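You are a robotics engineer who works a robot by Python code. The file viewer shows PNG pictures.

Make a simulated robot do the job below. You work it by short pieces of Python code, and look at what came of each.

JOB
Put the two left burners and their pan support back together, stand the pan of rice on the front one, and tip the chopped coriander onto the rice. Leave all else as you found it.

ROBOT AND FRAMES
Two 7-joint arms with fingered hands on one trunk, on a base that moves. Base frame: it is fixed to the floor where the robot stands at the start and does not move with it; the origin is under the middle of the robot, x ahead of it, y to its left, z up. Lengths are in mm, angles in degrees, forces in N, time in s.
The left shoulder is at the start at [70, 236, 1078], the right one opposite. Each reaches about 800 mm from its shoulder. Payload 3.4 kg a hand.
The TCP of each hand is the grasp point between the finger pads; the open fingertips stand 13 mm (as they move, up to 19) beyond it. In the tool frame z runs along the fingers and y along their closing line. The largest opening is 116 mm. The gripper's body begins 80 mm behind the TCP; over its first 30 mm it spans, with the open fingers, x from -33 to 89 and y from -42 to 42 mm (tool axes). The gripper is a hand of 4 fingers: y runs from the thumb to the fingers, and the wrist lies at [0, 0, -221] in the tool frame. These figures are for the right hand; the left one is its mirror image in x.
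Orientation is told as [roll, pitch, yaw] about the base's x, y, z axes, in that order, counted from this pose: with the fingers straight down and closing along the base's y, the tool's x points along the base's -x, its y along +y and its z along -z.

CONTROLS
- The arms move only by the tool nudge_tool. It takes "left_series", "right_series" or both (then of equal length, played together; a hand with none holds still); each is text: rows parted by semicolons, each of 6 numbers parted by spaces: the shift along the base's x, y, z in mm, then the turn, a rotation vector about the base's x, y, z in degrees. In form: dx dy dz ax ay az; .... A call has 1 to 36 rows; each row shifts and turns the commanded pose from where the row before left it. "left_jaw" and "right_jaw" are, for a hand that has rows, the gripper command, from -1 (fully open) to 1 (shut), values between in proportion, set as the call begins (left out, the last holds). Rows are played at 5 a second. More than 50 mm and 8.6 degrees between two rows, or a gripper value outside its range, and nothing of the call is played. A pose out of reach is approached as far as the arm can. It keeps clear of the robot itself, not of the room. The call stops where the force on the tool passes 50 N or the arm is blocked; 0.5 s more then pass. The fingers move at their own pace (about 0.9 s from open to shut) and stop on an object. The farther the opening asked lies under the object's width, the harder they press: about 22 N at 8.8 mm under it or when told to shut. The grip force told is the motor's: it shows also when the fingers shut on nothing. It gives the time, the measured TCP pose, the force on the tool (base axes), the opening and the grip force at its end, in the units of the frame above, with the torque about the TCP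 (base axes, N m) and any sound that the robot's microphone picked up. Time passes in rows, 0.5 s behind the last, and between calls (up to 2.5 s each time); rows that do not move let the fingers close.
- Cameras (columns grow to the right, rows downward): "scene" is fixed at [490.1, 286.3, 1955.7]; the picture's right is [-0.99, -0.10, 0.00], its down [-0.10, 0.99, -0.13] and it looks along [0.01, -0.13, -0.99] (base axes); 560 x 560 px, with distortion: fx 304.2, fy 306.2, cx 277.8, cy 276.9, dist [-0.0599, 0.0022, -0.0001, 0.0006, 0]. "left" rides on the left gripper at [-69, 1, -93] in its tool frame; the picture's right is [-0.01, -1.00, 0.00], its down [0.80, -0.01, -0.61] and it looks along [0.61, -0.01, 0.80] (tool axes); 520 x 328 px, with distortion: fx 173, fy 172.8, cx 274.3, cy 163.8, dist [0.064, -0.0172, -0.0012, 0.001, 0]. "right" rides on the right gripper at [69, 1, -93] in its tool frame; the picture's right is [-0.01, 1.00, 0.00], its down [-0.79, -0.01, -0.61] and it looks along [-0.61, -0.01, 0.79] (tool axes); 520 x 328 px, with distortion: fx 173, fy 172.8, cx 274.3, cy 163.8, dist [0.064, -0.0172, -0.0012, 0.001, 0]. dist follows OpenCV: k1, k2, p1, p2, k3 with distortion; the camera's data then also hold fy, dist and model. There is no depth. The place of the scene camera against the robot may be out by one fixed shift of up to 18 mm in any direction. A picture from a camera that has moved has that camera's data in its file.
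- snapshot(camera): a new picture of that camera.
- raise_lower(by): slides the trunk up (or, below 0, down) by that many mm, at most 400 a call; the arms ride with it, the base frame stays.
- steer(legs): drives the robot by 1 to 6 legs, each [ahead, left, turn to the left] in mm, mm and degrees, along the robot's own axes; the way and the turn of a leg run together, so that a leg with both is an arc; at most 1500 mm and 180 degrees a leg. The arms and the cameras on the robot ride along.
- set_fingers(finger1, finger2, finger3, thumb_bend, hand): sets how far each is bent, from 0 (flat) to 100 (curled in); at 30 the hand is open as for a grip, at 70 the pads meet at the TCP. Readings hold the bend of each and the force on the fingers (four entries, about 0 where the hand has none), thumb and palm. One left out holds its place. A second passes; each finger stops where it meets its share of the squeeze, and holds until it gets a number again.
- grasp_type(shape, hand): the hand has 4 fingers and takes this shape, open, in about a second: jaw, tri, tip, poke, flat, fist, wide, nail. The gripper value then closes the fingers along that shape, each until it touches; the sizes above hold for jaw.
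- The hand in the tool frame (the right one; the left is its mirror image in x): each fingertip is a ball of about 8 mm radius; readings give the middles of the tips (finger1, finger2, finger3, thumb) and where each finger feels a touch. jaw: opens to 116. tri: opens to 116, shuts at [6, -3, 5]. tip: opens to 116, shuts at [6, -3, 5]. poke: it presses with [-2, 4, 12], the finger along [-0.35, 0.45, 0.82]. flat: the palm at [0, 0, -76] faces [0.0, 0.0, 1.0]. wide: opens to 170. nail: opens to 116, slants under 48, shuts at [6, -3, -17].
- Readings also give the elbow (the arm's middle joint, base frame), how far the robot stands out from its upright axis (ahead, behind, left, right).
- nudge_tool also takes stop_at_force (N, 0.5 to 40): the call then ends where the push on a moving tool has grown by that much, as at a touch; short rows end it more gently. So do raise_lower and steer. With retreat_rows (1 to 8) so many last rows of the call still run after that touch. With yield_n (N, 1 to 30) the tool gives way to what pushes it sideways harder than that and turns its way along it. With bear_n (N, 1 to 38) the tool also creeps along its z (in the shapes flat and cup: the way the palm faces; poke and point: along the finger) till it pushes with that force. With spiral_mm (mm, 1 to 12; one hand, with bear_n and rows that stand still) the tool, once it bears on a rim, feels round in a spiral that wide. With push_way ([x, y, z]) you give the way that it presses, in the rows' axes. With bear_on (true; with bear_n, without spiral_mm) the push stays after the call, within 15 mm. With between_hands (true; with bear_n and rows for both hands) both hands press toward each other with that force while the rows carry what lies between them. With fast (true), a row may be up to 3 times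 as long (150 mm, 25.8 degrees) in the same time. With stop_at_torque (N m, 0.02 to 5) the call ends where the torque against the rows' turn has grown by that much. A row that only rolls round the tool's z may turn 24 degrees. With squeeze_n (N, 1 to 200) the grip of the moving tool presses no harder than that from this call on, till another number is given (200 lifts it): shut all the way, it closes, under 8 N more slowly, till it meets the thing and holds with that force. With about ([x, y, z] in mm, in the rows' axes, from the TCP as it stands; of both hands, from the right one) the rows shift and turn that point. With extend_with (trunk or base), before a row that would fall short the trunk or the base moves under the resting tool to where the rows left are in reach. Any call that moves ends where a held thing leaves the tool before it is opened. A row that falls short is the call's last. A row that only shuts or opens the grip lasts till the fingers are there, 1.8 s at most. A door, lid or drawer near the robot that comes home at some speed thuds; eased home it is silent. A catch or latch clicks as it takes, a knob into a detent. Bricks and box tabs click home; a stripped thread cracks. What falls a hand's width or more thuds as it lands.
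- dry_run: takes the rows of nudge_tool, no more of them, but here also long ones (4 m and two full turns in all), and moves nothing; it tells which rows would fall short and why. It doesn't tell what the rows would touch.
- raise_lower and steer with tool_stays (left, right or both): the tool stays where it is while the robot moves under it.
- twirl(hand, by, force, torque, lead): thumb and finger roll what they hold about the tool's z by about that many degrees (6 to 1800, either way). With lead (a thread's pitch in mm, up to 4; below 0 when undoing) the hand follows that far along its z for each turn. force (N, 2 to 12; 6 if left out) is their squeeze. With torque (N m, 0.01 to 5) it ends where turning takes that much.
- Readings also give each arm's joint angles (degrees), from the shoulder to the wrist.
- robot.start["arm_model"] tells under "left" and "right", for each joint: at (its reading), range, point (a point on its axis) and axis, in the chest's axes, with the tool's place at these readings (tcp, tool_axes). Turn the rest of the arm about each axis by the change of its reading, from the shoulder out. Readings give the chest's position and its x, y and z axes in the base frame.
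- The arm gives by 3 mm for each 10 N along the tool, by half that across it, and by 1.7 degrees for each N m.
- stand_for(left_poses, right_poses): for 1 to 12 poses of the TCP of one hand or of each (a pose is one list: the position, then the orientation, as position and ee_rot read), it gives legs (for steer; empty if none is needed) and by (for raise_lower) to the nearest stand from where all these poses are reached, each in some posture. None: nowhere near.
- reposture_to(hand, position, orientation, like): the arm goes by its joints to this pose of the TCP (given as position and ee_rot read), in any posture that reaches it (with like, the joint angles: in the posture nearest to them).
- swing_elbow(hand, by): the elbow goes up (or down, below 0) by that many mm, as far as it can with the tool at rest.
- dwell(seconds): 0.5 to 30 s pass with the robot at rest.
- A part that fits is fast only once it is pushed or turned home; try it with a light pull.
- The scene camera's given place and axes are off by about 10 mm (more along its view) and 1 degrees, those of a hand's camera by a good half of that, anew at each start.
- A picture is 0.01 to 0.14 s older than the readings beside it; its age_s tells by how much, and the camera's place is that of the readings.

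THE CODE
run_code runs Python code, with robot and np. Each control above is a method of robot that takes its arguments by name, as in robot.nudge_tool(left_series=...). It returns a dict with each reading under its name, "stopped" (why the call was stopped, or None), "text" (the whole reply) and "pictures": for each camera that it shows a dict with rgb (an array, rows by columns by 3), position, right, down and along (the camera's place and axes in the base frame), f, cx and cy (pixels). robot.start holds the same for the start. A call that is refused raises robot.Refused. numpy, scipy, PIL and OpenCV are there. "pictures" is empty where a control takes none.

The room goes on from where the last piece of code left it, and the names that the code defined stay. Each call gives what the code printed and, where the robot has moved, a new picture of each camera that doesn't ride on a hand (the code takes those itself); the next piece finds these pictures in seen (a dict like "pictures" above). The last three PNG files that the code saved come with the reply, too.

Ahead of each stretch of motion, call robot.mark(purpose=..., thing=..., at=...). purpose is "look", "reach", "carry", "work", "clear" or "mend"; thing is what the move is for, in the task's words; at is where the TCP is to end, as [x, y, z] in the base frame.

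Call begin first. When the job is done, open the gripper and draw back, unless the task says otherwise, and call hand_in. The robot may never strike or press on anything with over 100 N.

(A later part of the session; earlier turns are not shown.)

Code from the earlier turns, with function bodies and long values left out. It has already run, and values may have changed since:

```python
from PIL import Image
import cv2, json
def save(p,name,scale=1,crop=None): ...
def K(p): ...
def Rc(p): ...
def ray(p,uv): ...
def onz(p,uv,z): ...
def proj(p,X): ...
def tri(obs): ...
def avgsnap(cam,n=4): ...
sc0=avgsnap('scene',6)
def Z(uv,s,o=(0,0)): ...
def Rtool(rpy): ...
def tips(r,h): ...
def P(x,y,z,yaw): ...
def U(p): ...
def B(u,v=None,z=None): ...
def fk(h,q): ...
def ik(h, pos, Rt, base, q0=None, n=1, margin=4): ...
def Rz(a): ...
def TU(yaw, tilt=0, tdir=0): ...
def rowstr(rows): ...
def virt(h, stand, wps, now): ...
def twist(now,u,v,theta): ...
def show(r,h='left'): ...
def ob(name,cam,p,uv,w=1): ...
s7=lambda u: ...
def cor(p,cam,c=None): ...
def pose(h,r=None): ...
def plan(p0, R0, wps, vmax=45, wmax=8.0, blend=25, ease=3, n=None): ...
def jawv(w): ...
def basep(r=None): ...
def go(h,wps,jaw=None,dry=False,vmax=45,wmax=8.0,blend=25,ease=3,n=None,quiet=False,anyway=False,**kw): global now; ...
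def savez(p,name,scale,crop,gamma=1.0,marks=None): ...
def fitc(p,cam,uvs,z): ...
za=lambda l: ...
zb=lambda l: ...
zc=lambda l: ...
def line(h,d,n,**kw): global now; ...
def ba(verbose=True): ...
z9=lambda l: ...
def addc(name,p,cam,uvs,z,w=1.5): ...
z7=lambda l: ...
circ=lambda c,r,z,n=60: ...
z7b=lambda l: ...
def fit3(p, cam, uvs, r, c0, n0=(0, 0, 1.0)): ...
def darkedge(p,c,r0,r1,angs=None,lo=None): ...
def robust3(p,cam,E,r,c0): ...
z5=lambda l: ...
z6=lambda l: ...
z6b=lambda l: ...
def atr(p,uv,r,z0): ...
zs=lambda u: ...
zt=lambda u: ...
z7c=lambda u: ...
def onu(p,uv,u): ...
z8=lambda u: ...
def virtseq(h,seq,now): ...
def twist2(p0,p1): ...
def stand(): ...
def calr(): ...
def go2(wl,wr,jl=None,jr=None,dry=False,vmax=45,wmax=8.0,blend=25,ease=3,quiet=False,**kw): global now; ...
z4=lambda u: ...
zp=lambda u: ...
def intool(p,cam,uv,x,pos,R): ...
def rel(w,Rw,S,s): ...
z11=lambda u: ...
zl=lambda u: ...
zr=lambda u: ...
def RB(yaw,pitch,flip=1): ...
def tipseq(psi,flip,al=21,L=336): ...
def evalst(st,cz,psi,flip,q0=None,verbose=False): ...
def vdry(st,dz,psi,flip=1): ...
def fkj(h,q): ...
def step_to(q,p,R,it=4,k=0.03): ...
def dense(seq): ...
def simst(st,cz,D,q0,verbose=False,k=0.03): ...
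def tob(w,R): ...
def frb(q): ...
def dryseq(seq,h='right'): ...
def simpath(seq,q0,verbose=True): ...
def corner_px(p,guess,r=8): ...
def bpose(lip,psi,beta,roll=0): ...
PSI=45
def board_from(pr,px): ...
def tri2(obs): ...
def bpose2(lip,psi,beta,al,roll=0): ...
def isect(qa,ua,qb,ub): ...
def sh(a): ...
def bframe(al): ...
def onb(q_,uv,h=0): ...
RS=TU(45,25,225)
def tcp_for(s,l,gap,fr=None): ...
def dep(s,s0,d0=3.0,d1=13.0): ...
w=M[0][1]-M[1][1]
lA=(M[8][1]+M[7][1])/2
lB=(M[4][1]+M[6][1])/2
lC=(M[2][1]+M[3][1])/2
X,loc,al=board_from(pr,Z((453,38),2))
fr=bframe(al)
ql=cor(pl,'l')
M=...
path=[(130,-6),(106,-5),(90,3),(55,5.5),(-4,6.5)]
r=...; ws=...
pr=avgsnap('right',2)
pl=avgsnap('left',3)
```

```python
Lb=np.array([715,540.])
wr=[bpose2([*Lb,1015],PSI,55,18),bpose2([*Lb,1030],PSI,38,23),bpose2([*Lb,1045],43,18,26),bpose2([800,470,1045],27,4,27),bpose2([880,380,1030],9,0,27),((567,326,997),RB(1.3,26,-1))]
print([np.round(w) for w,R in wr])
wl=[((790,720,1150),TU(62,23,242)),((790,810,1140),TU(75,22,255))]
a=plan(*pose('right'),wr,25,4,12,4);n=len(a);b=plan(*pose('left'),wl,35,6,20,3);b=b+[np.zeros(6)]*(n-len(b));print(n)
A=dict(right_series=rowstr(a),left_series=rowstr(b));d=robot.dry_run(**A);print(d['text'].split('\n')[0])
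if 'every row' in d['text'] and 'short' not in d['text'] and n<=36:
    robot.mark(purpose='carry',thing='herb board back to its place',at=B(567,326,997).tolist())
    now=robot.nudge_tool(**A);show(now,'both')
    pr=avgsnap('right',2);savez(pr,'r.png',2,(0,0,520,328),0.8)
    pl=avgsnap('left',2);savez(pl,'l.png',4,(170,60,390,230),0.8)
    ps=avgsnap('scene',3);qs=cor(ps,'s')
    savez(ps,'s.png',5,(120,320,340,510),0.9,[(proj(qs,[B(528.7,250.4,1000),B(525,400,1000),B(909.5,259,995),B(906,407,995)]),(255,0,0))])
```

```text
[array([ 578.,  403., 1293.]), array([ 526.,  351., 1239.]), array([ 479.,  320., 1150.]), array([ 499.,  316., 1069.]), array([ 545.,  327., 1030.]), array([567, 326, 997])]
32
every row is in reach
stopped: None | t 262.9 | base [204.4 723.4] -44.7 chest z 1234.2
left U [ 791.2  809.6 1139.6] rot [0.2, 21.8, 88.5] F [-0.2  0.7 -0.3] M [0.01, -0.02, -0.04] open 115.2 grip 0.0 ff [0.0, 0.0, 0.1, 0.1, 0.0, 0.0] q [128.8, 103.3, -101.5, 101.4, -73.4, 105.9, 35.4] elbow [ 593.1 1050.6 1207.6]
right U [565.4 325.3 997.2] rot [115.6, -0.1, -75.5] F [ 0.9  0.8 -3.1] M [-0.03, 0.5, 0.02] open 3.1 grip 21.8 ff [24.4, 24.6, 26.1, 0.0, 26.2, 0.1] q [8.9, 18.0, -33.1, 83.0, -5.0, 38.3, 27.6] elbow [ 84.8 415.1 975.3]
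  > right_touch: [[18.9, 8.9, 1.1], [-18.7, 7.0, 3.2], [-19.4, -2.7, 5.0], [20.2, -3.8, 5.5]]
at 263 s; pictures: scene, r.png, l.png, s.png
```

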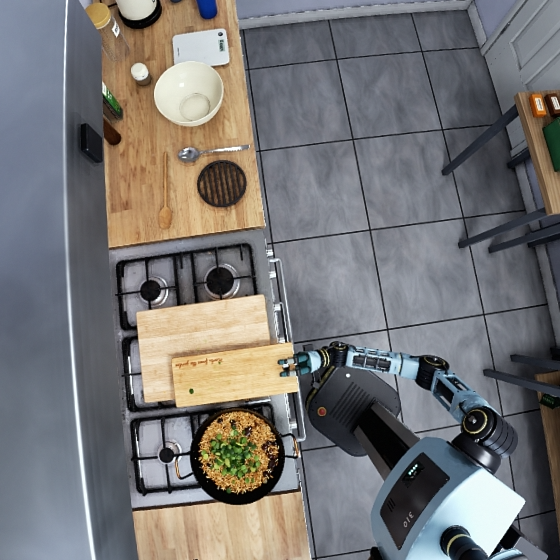

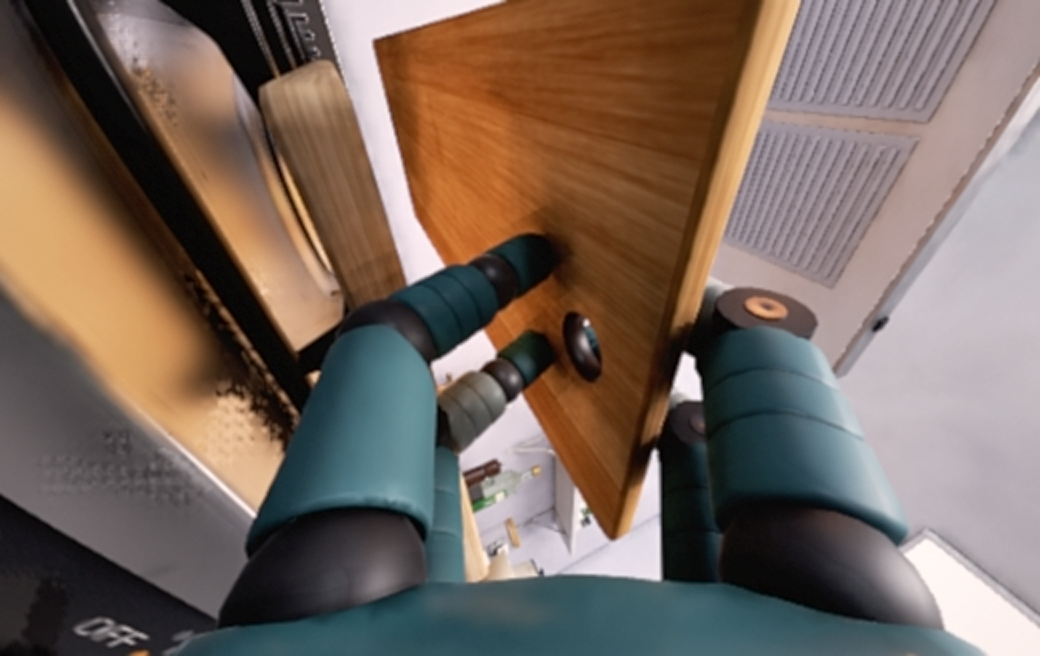

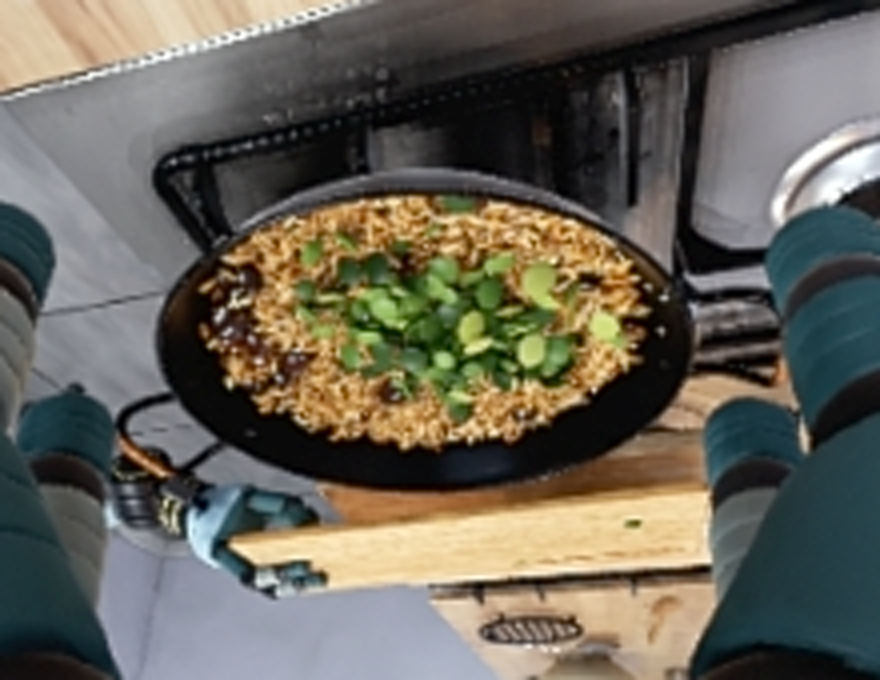

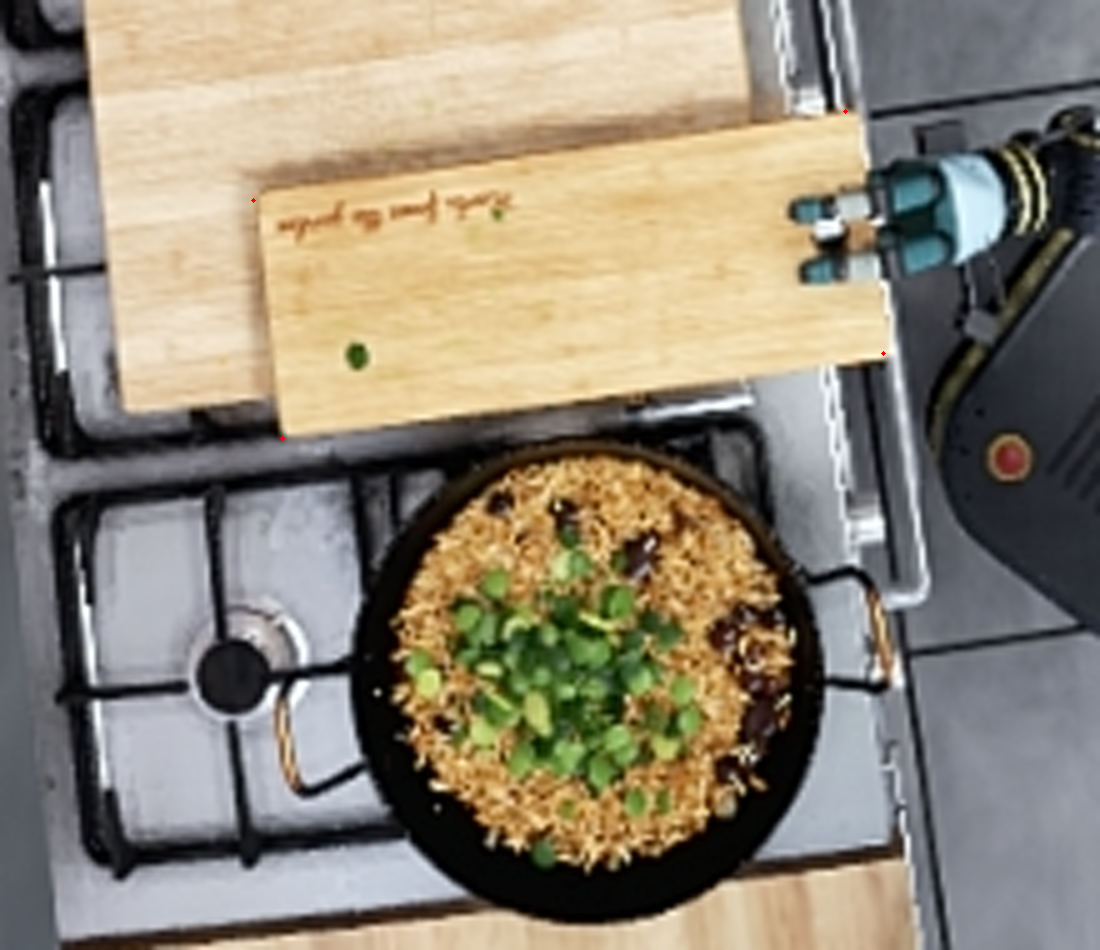

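```python
robot.mark(purpose='carry',thing='herb board back to its place',at=B(567,326,961).tolist())
r=go('right',[((567,326,976),RB(1.5,23.5,-1)),((567,326,966),RB(1.5,17,-1)),((567,326,961.3),RB(1.5,12,-1))],vmax=4.5,wmax=1.8,blend=2,ease=2,stop_at_force=10)
pr=avgsnap('right',2);savez(pr,'r.png',2,(0,0,520,328),0.8)
```

```text
stopped: None | t 266.6 | base [204.4 723.4] -44.7 chest z 1237.0
right U [565.9 328.5 960.8] rot [102.5, -0.1, -75.1] F [ 0.  -0.7 -2.2] M [-0.0, 0.2, -0.02] open 3.1 grip 22.2 ff [21.1, 21.3, 21.4, 0.0, 23.8, 0.0] q [9.2, 24.2, -37.5, 87.7, -6.5, 25.3, 31.8] elbow [ 61.4 395.9 983.2]
  > right_touch: [[20.1, 4.9, 2.3], [-18.8, 4.3, 3.0], [-18.5, -3.6, 5.1], [17.7, -4.6, 5.3]]
at 267 s; pictures: scene, r.png
```

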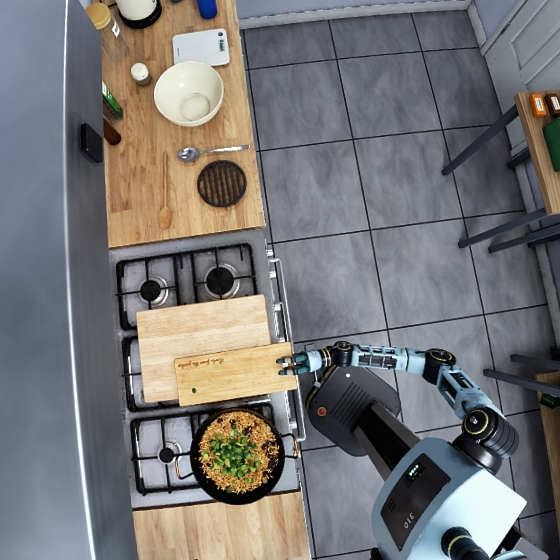

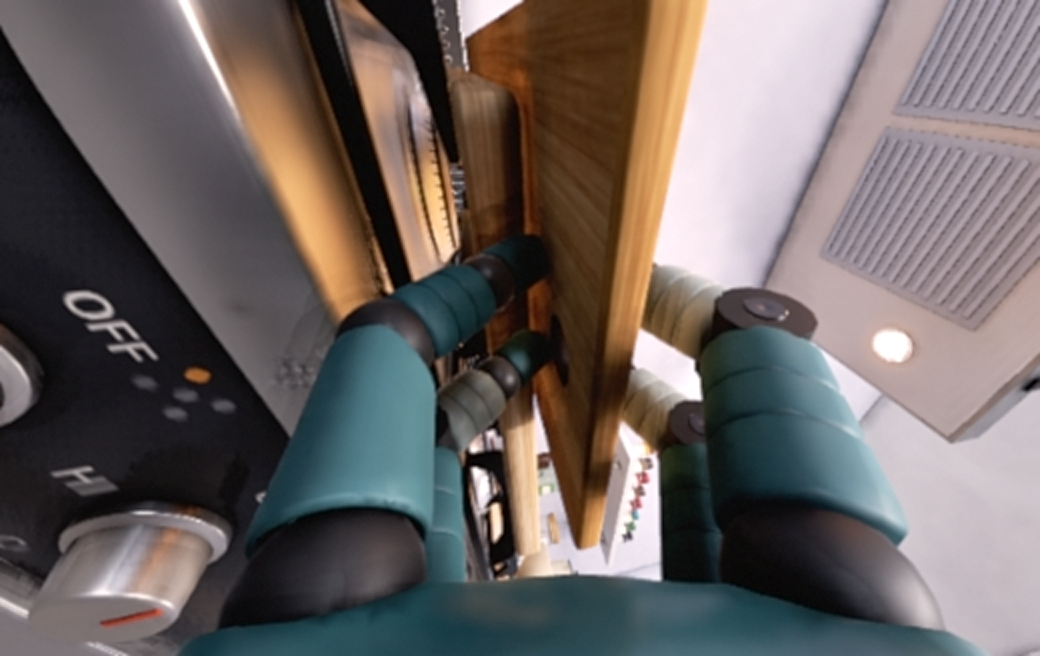

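```python
now=robot.nudge_tool(right_series=rowstr([[0,0,-1.8,0,0,0]]));show(now,'right')
robot.mark(purpose='clear',thing='herb board',at=B(490,327,960).tolist())
rows=[np.zeros(6)]*3+[np.r_[B(-x,0,0),0,0,0] for x in (4,10,16,20,18,10)]
now=robot.nudge_tool(right_series=rowstr(rows),right_jaw=jawv(26));show(now,'right')
pr=avgsnap('right',2);savez(pr,'r.png',2,(0,0,520,328),0.8)
ps=avgsnap('scene',3);qs=cor(ps,'s')
savez(ps,'s.png',5,(110,320,330,510),0.9,[(proj(qs,[B(528.7,250.4,967),B(525,398.4,967),B(909.5,259,967),B(906,405,967)]),(255,0,0))])
```

```text
stopped: None | t 267.3 | base [204.4 723.4] -44.7 chest z 1237.0
right U [567.  327.7 959. ] rot [102.6, -0.1, -75.1] F [ 0.1 -0.1 -1.3] M [-0.06, 0.22, -0.02] open 2.8 grip 21.7 ff [21.3, 21.5, 21.1, 0.1, 22.9, 0.0] q [9.2, 24.0, -37.5, 87.2, -6.5, 25.7, 31.7] elbow [ 61.4 395.9 983.2]
  > right_touch: [[18.8, 5.8, 1.8], [-19.1, 5.0, 2.7], [-18.9, -4.5, 4.7], [17.2, -4.7, 5.5]]
stopped: None | t 270.6 | base [204.4 723.4] -44.7 chest z 1237.8
right U [488.9 327.3 959.4] rot [102.4, -0.1, -75.1] F [-0.3  0.2 -0.8] M [0.02, -0.0, -0.01] open 25.0 grip 0.1 ff [0.0, 0.0, 0.1, 0.1, 0.0, 0.0] q [-4.0, 34.2, -31.1, 99.4, -3.9, 28.6, 30.9] elbow [  -8.9  398.5 1003.4]
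at 271 s; pictures: scene, r.png, s.png
```

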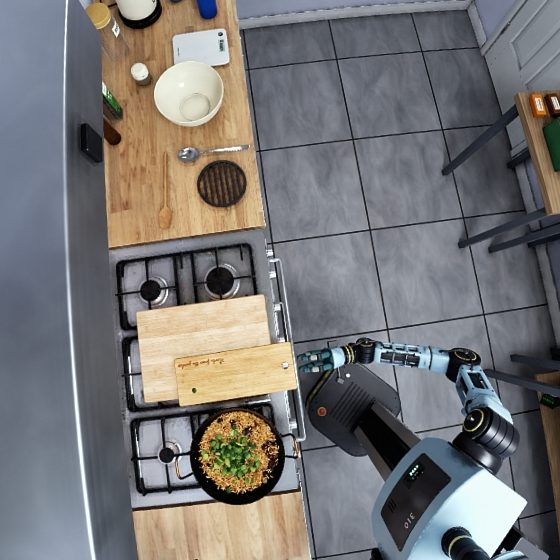

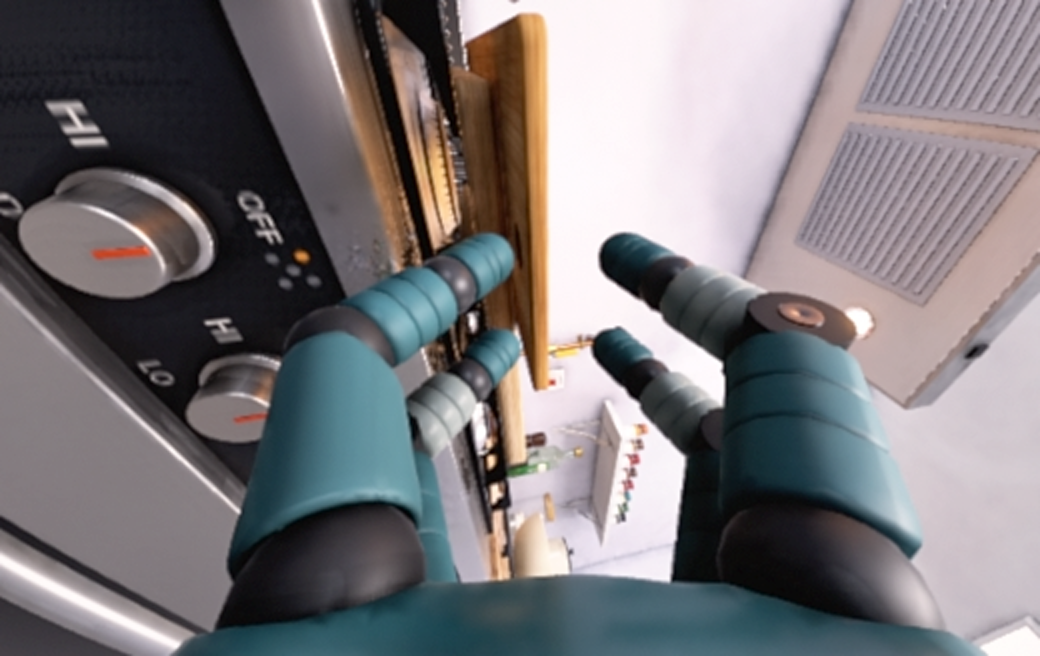

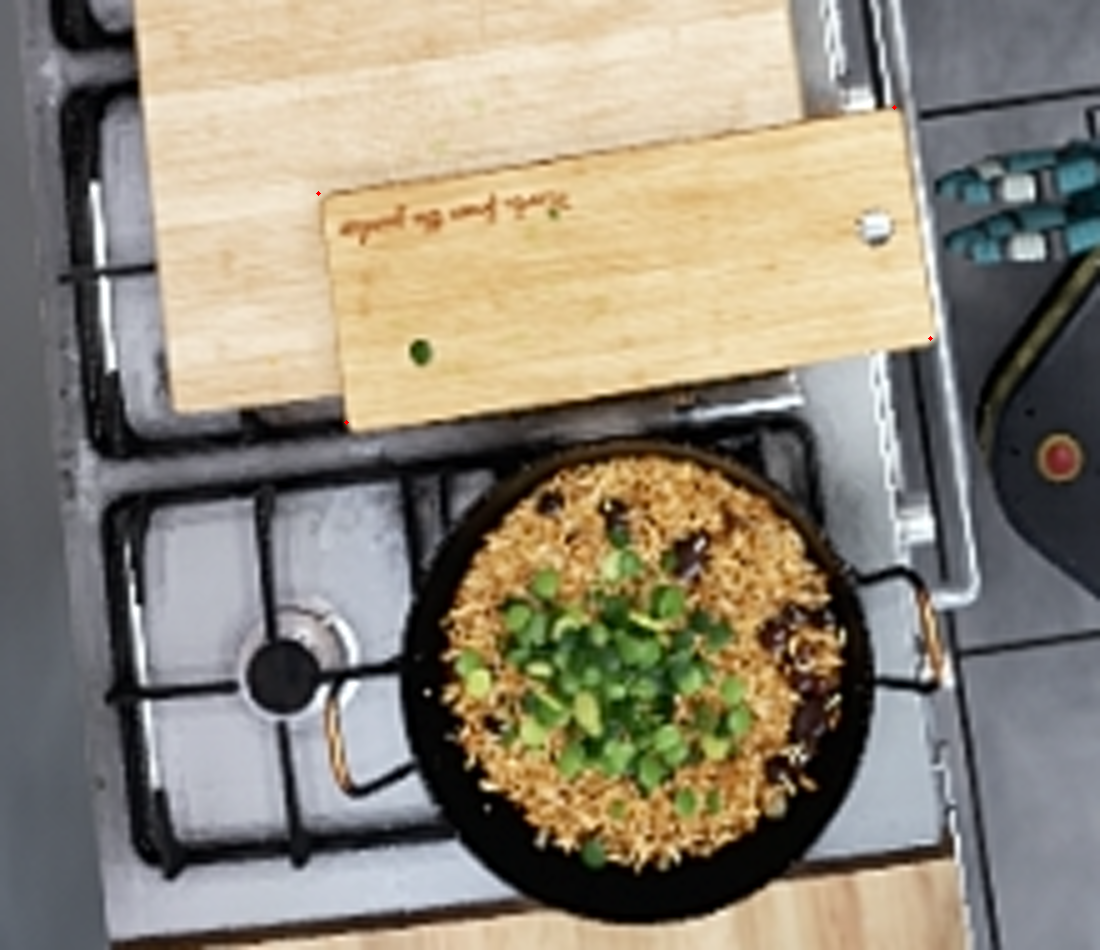

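```python
robot.mark(purpose='clear',thing='hob, pan and board',at=B(410,300,1040).tolist())
r=go2([((690,870,1160),TU(75,18,265))],[((450,320,975),RB(1.5,10,-1)),((410,300,1040),RB(1.5,0,-1))],jr=-1,vmax=30,wmax=5)
ps=avgsnap('scene',4)
Image.fromarray(np.hstack([cv2.resize(sc0['rgb'][:, 60:360],None,fx=2.2,fy=2.2,interpolation=cv2.INTER_CUBIC),cv2.resize(ps['rgb'][:,60:360],None,fx=2.2,fy=2.2,interpolation=cv2.INTER_CUBIC)])).save('cmp.png')
pl=avgsnap('left',3);savez(pl,'l.png',2,(0,0,520,328),0.75)
pr=avgsnap('right',3);savez(pr,'r.png',2,(0,0,520,328),0.75)
```

```text
stopped: None | t 273.5 | base [204.4 723.4] -44.7 chest z 1236.4
left U [ 687.7  870.5 1159.7] rot [-3.3, 17.8, 88.0] F [-0.   0.3  0. ] M [-0.02, 0.0, 0.01] open 115.2 grip 0.0 ff [0.0, 0.0, 0.1, 0.0, 0.0, 0.1] q [114.2, 123.1, -76.5, 124.3, -67.1, 112.3, 39.1] elbow [ 507.3 1099.9 1190.5]
right U [ 409.7  299.3 1039.2] rot [90.1, 0.1, -74.9] F [ 0.   0.1 -0.3] M [0.01, -0.01, -0.01] open 115.8 grip 0.0 ff [0.1, 0.1, 0.0, 0.0, 0.0, 0.0] q [-23.4, 63.0, -9.3, 127.2, 5.1, 13.2, 43.1] elbow [-100.3  355.1 1104.5]
at 274 s; pictures: scene, cmp.png, l.png, r.png
```

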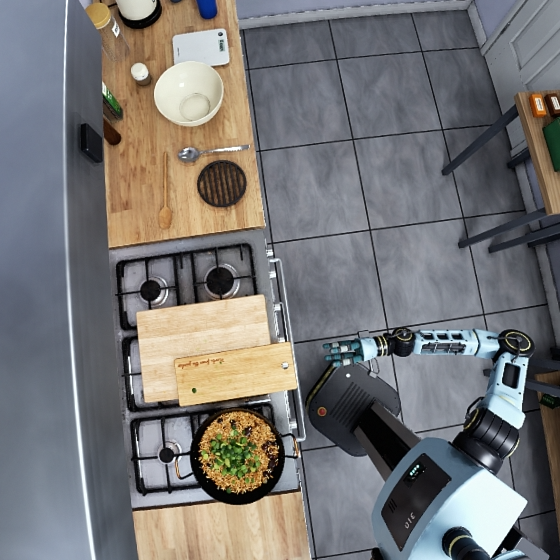

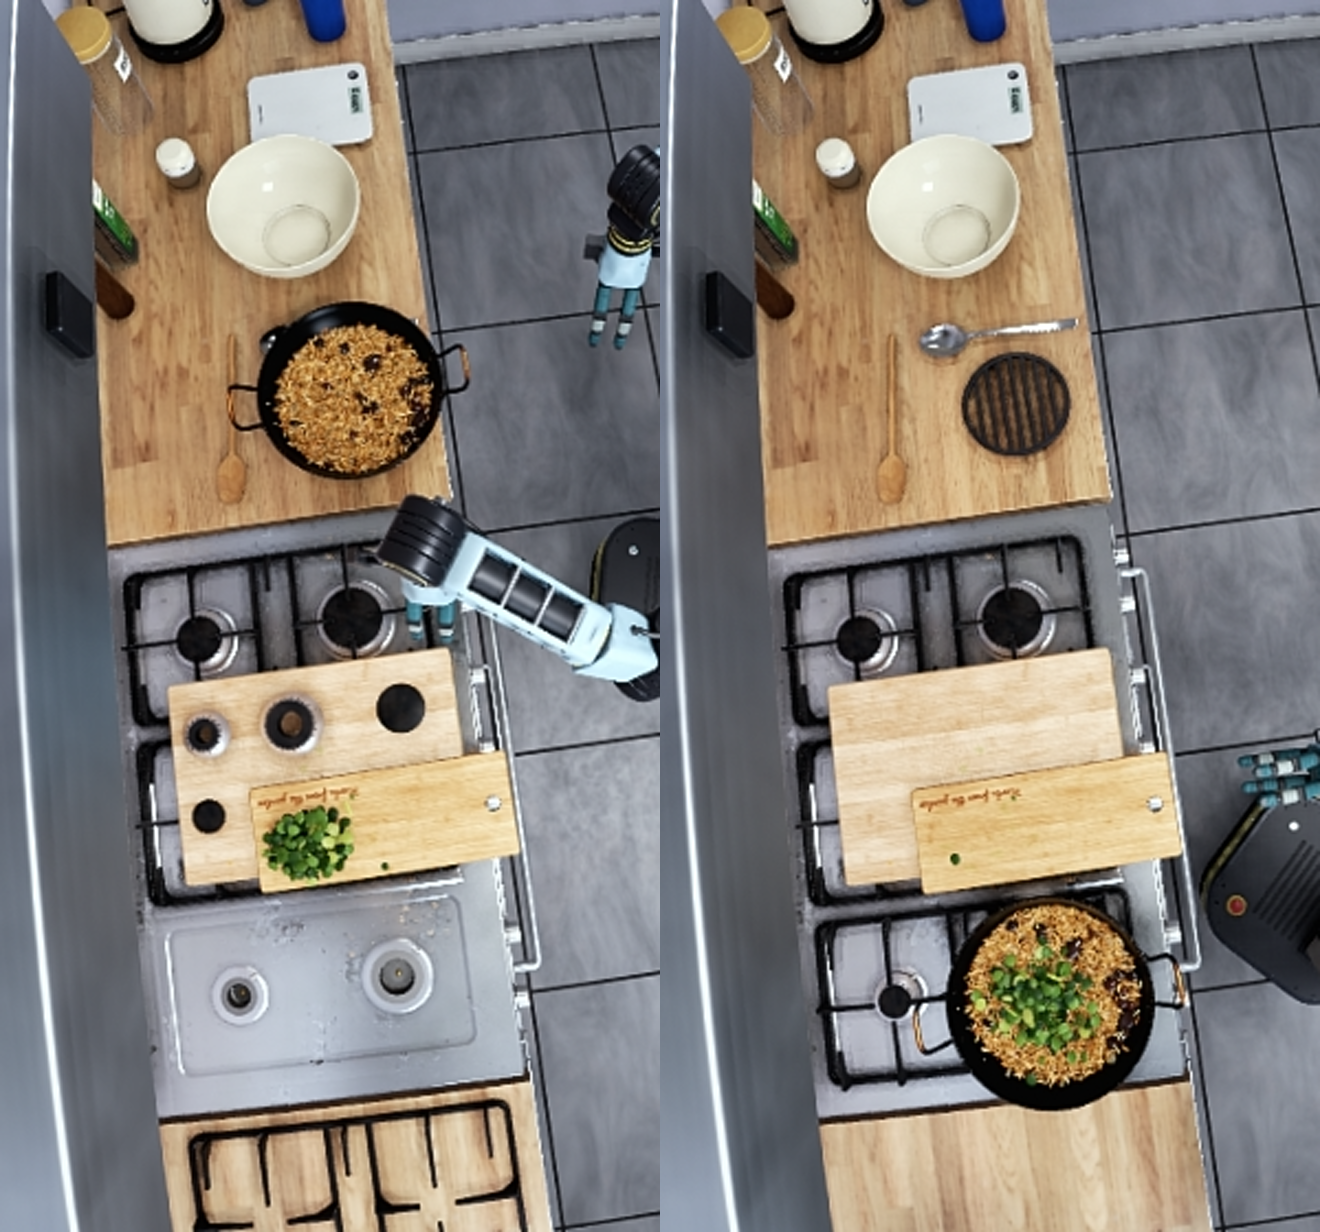

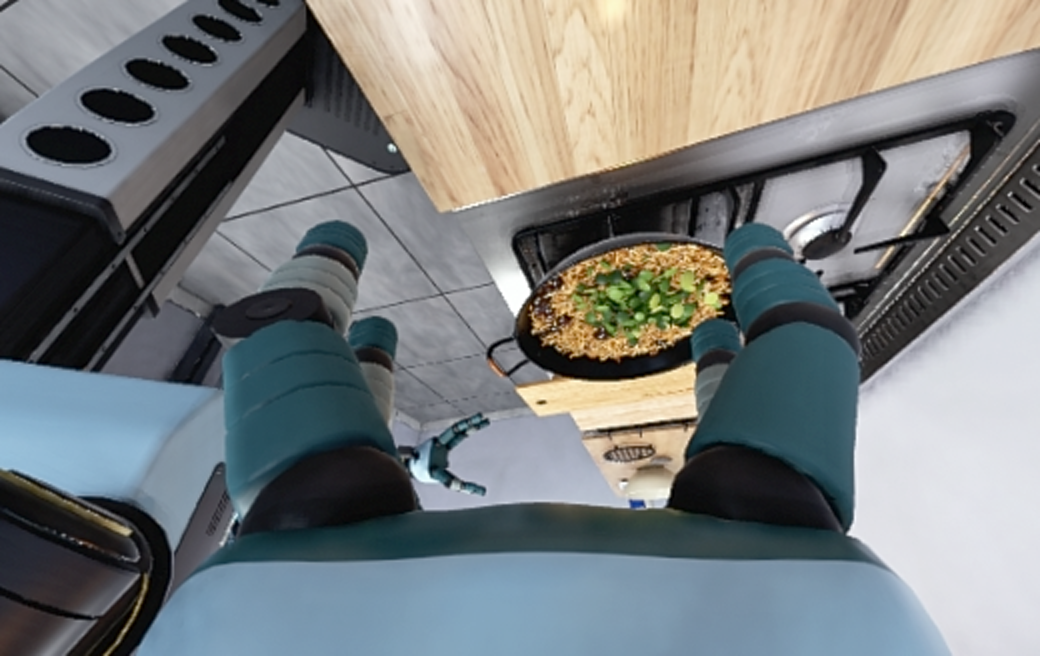

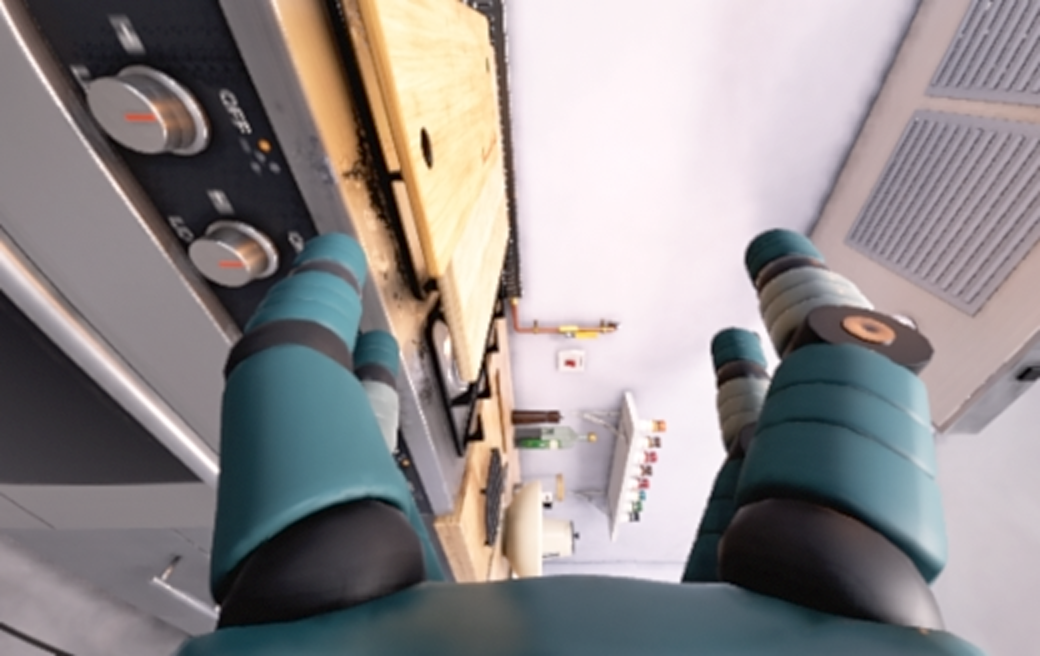

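Request:
hand_in()

```text
Handed in.
```

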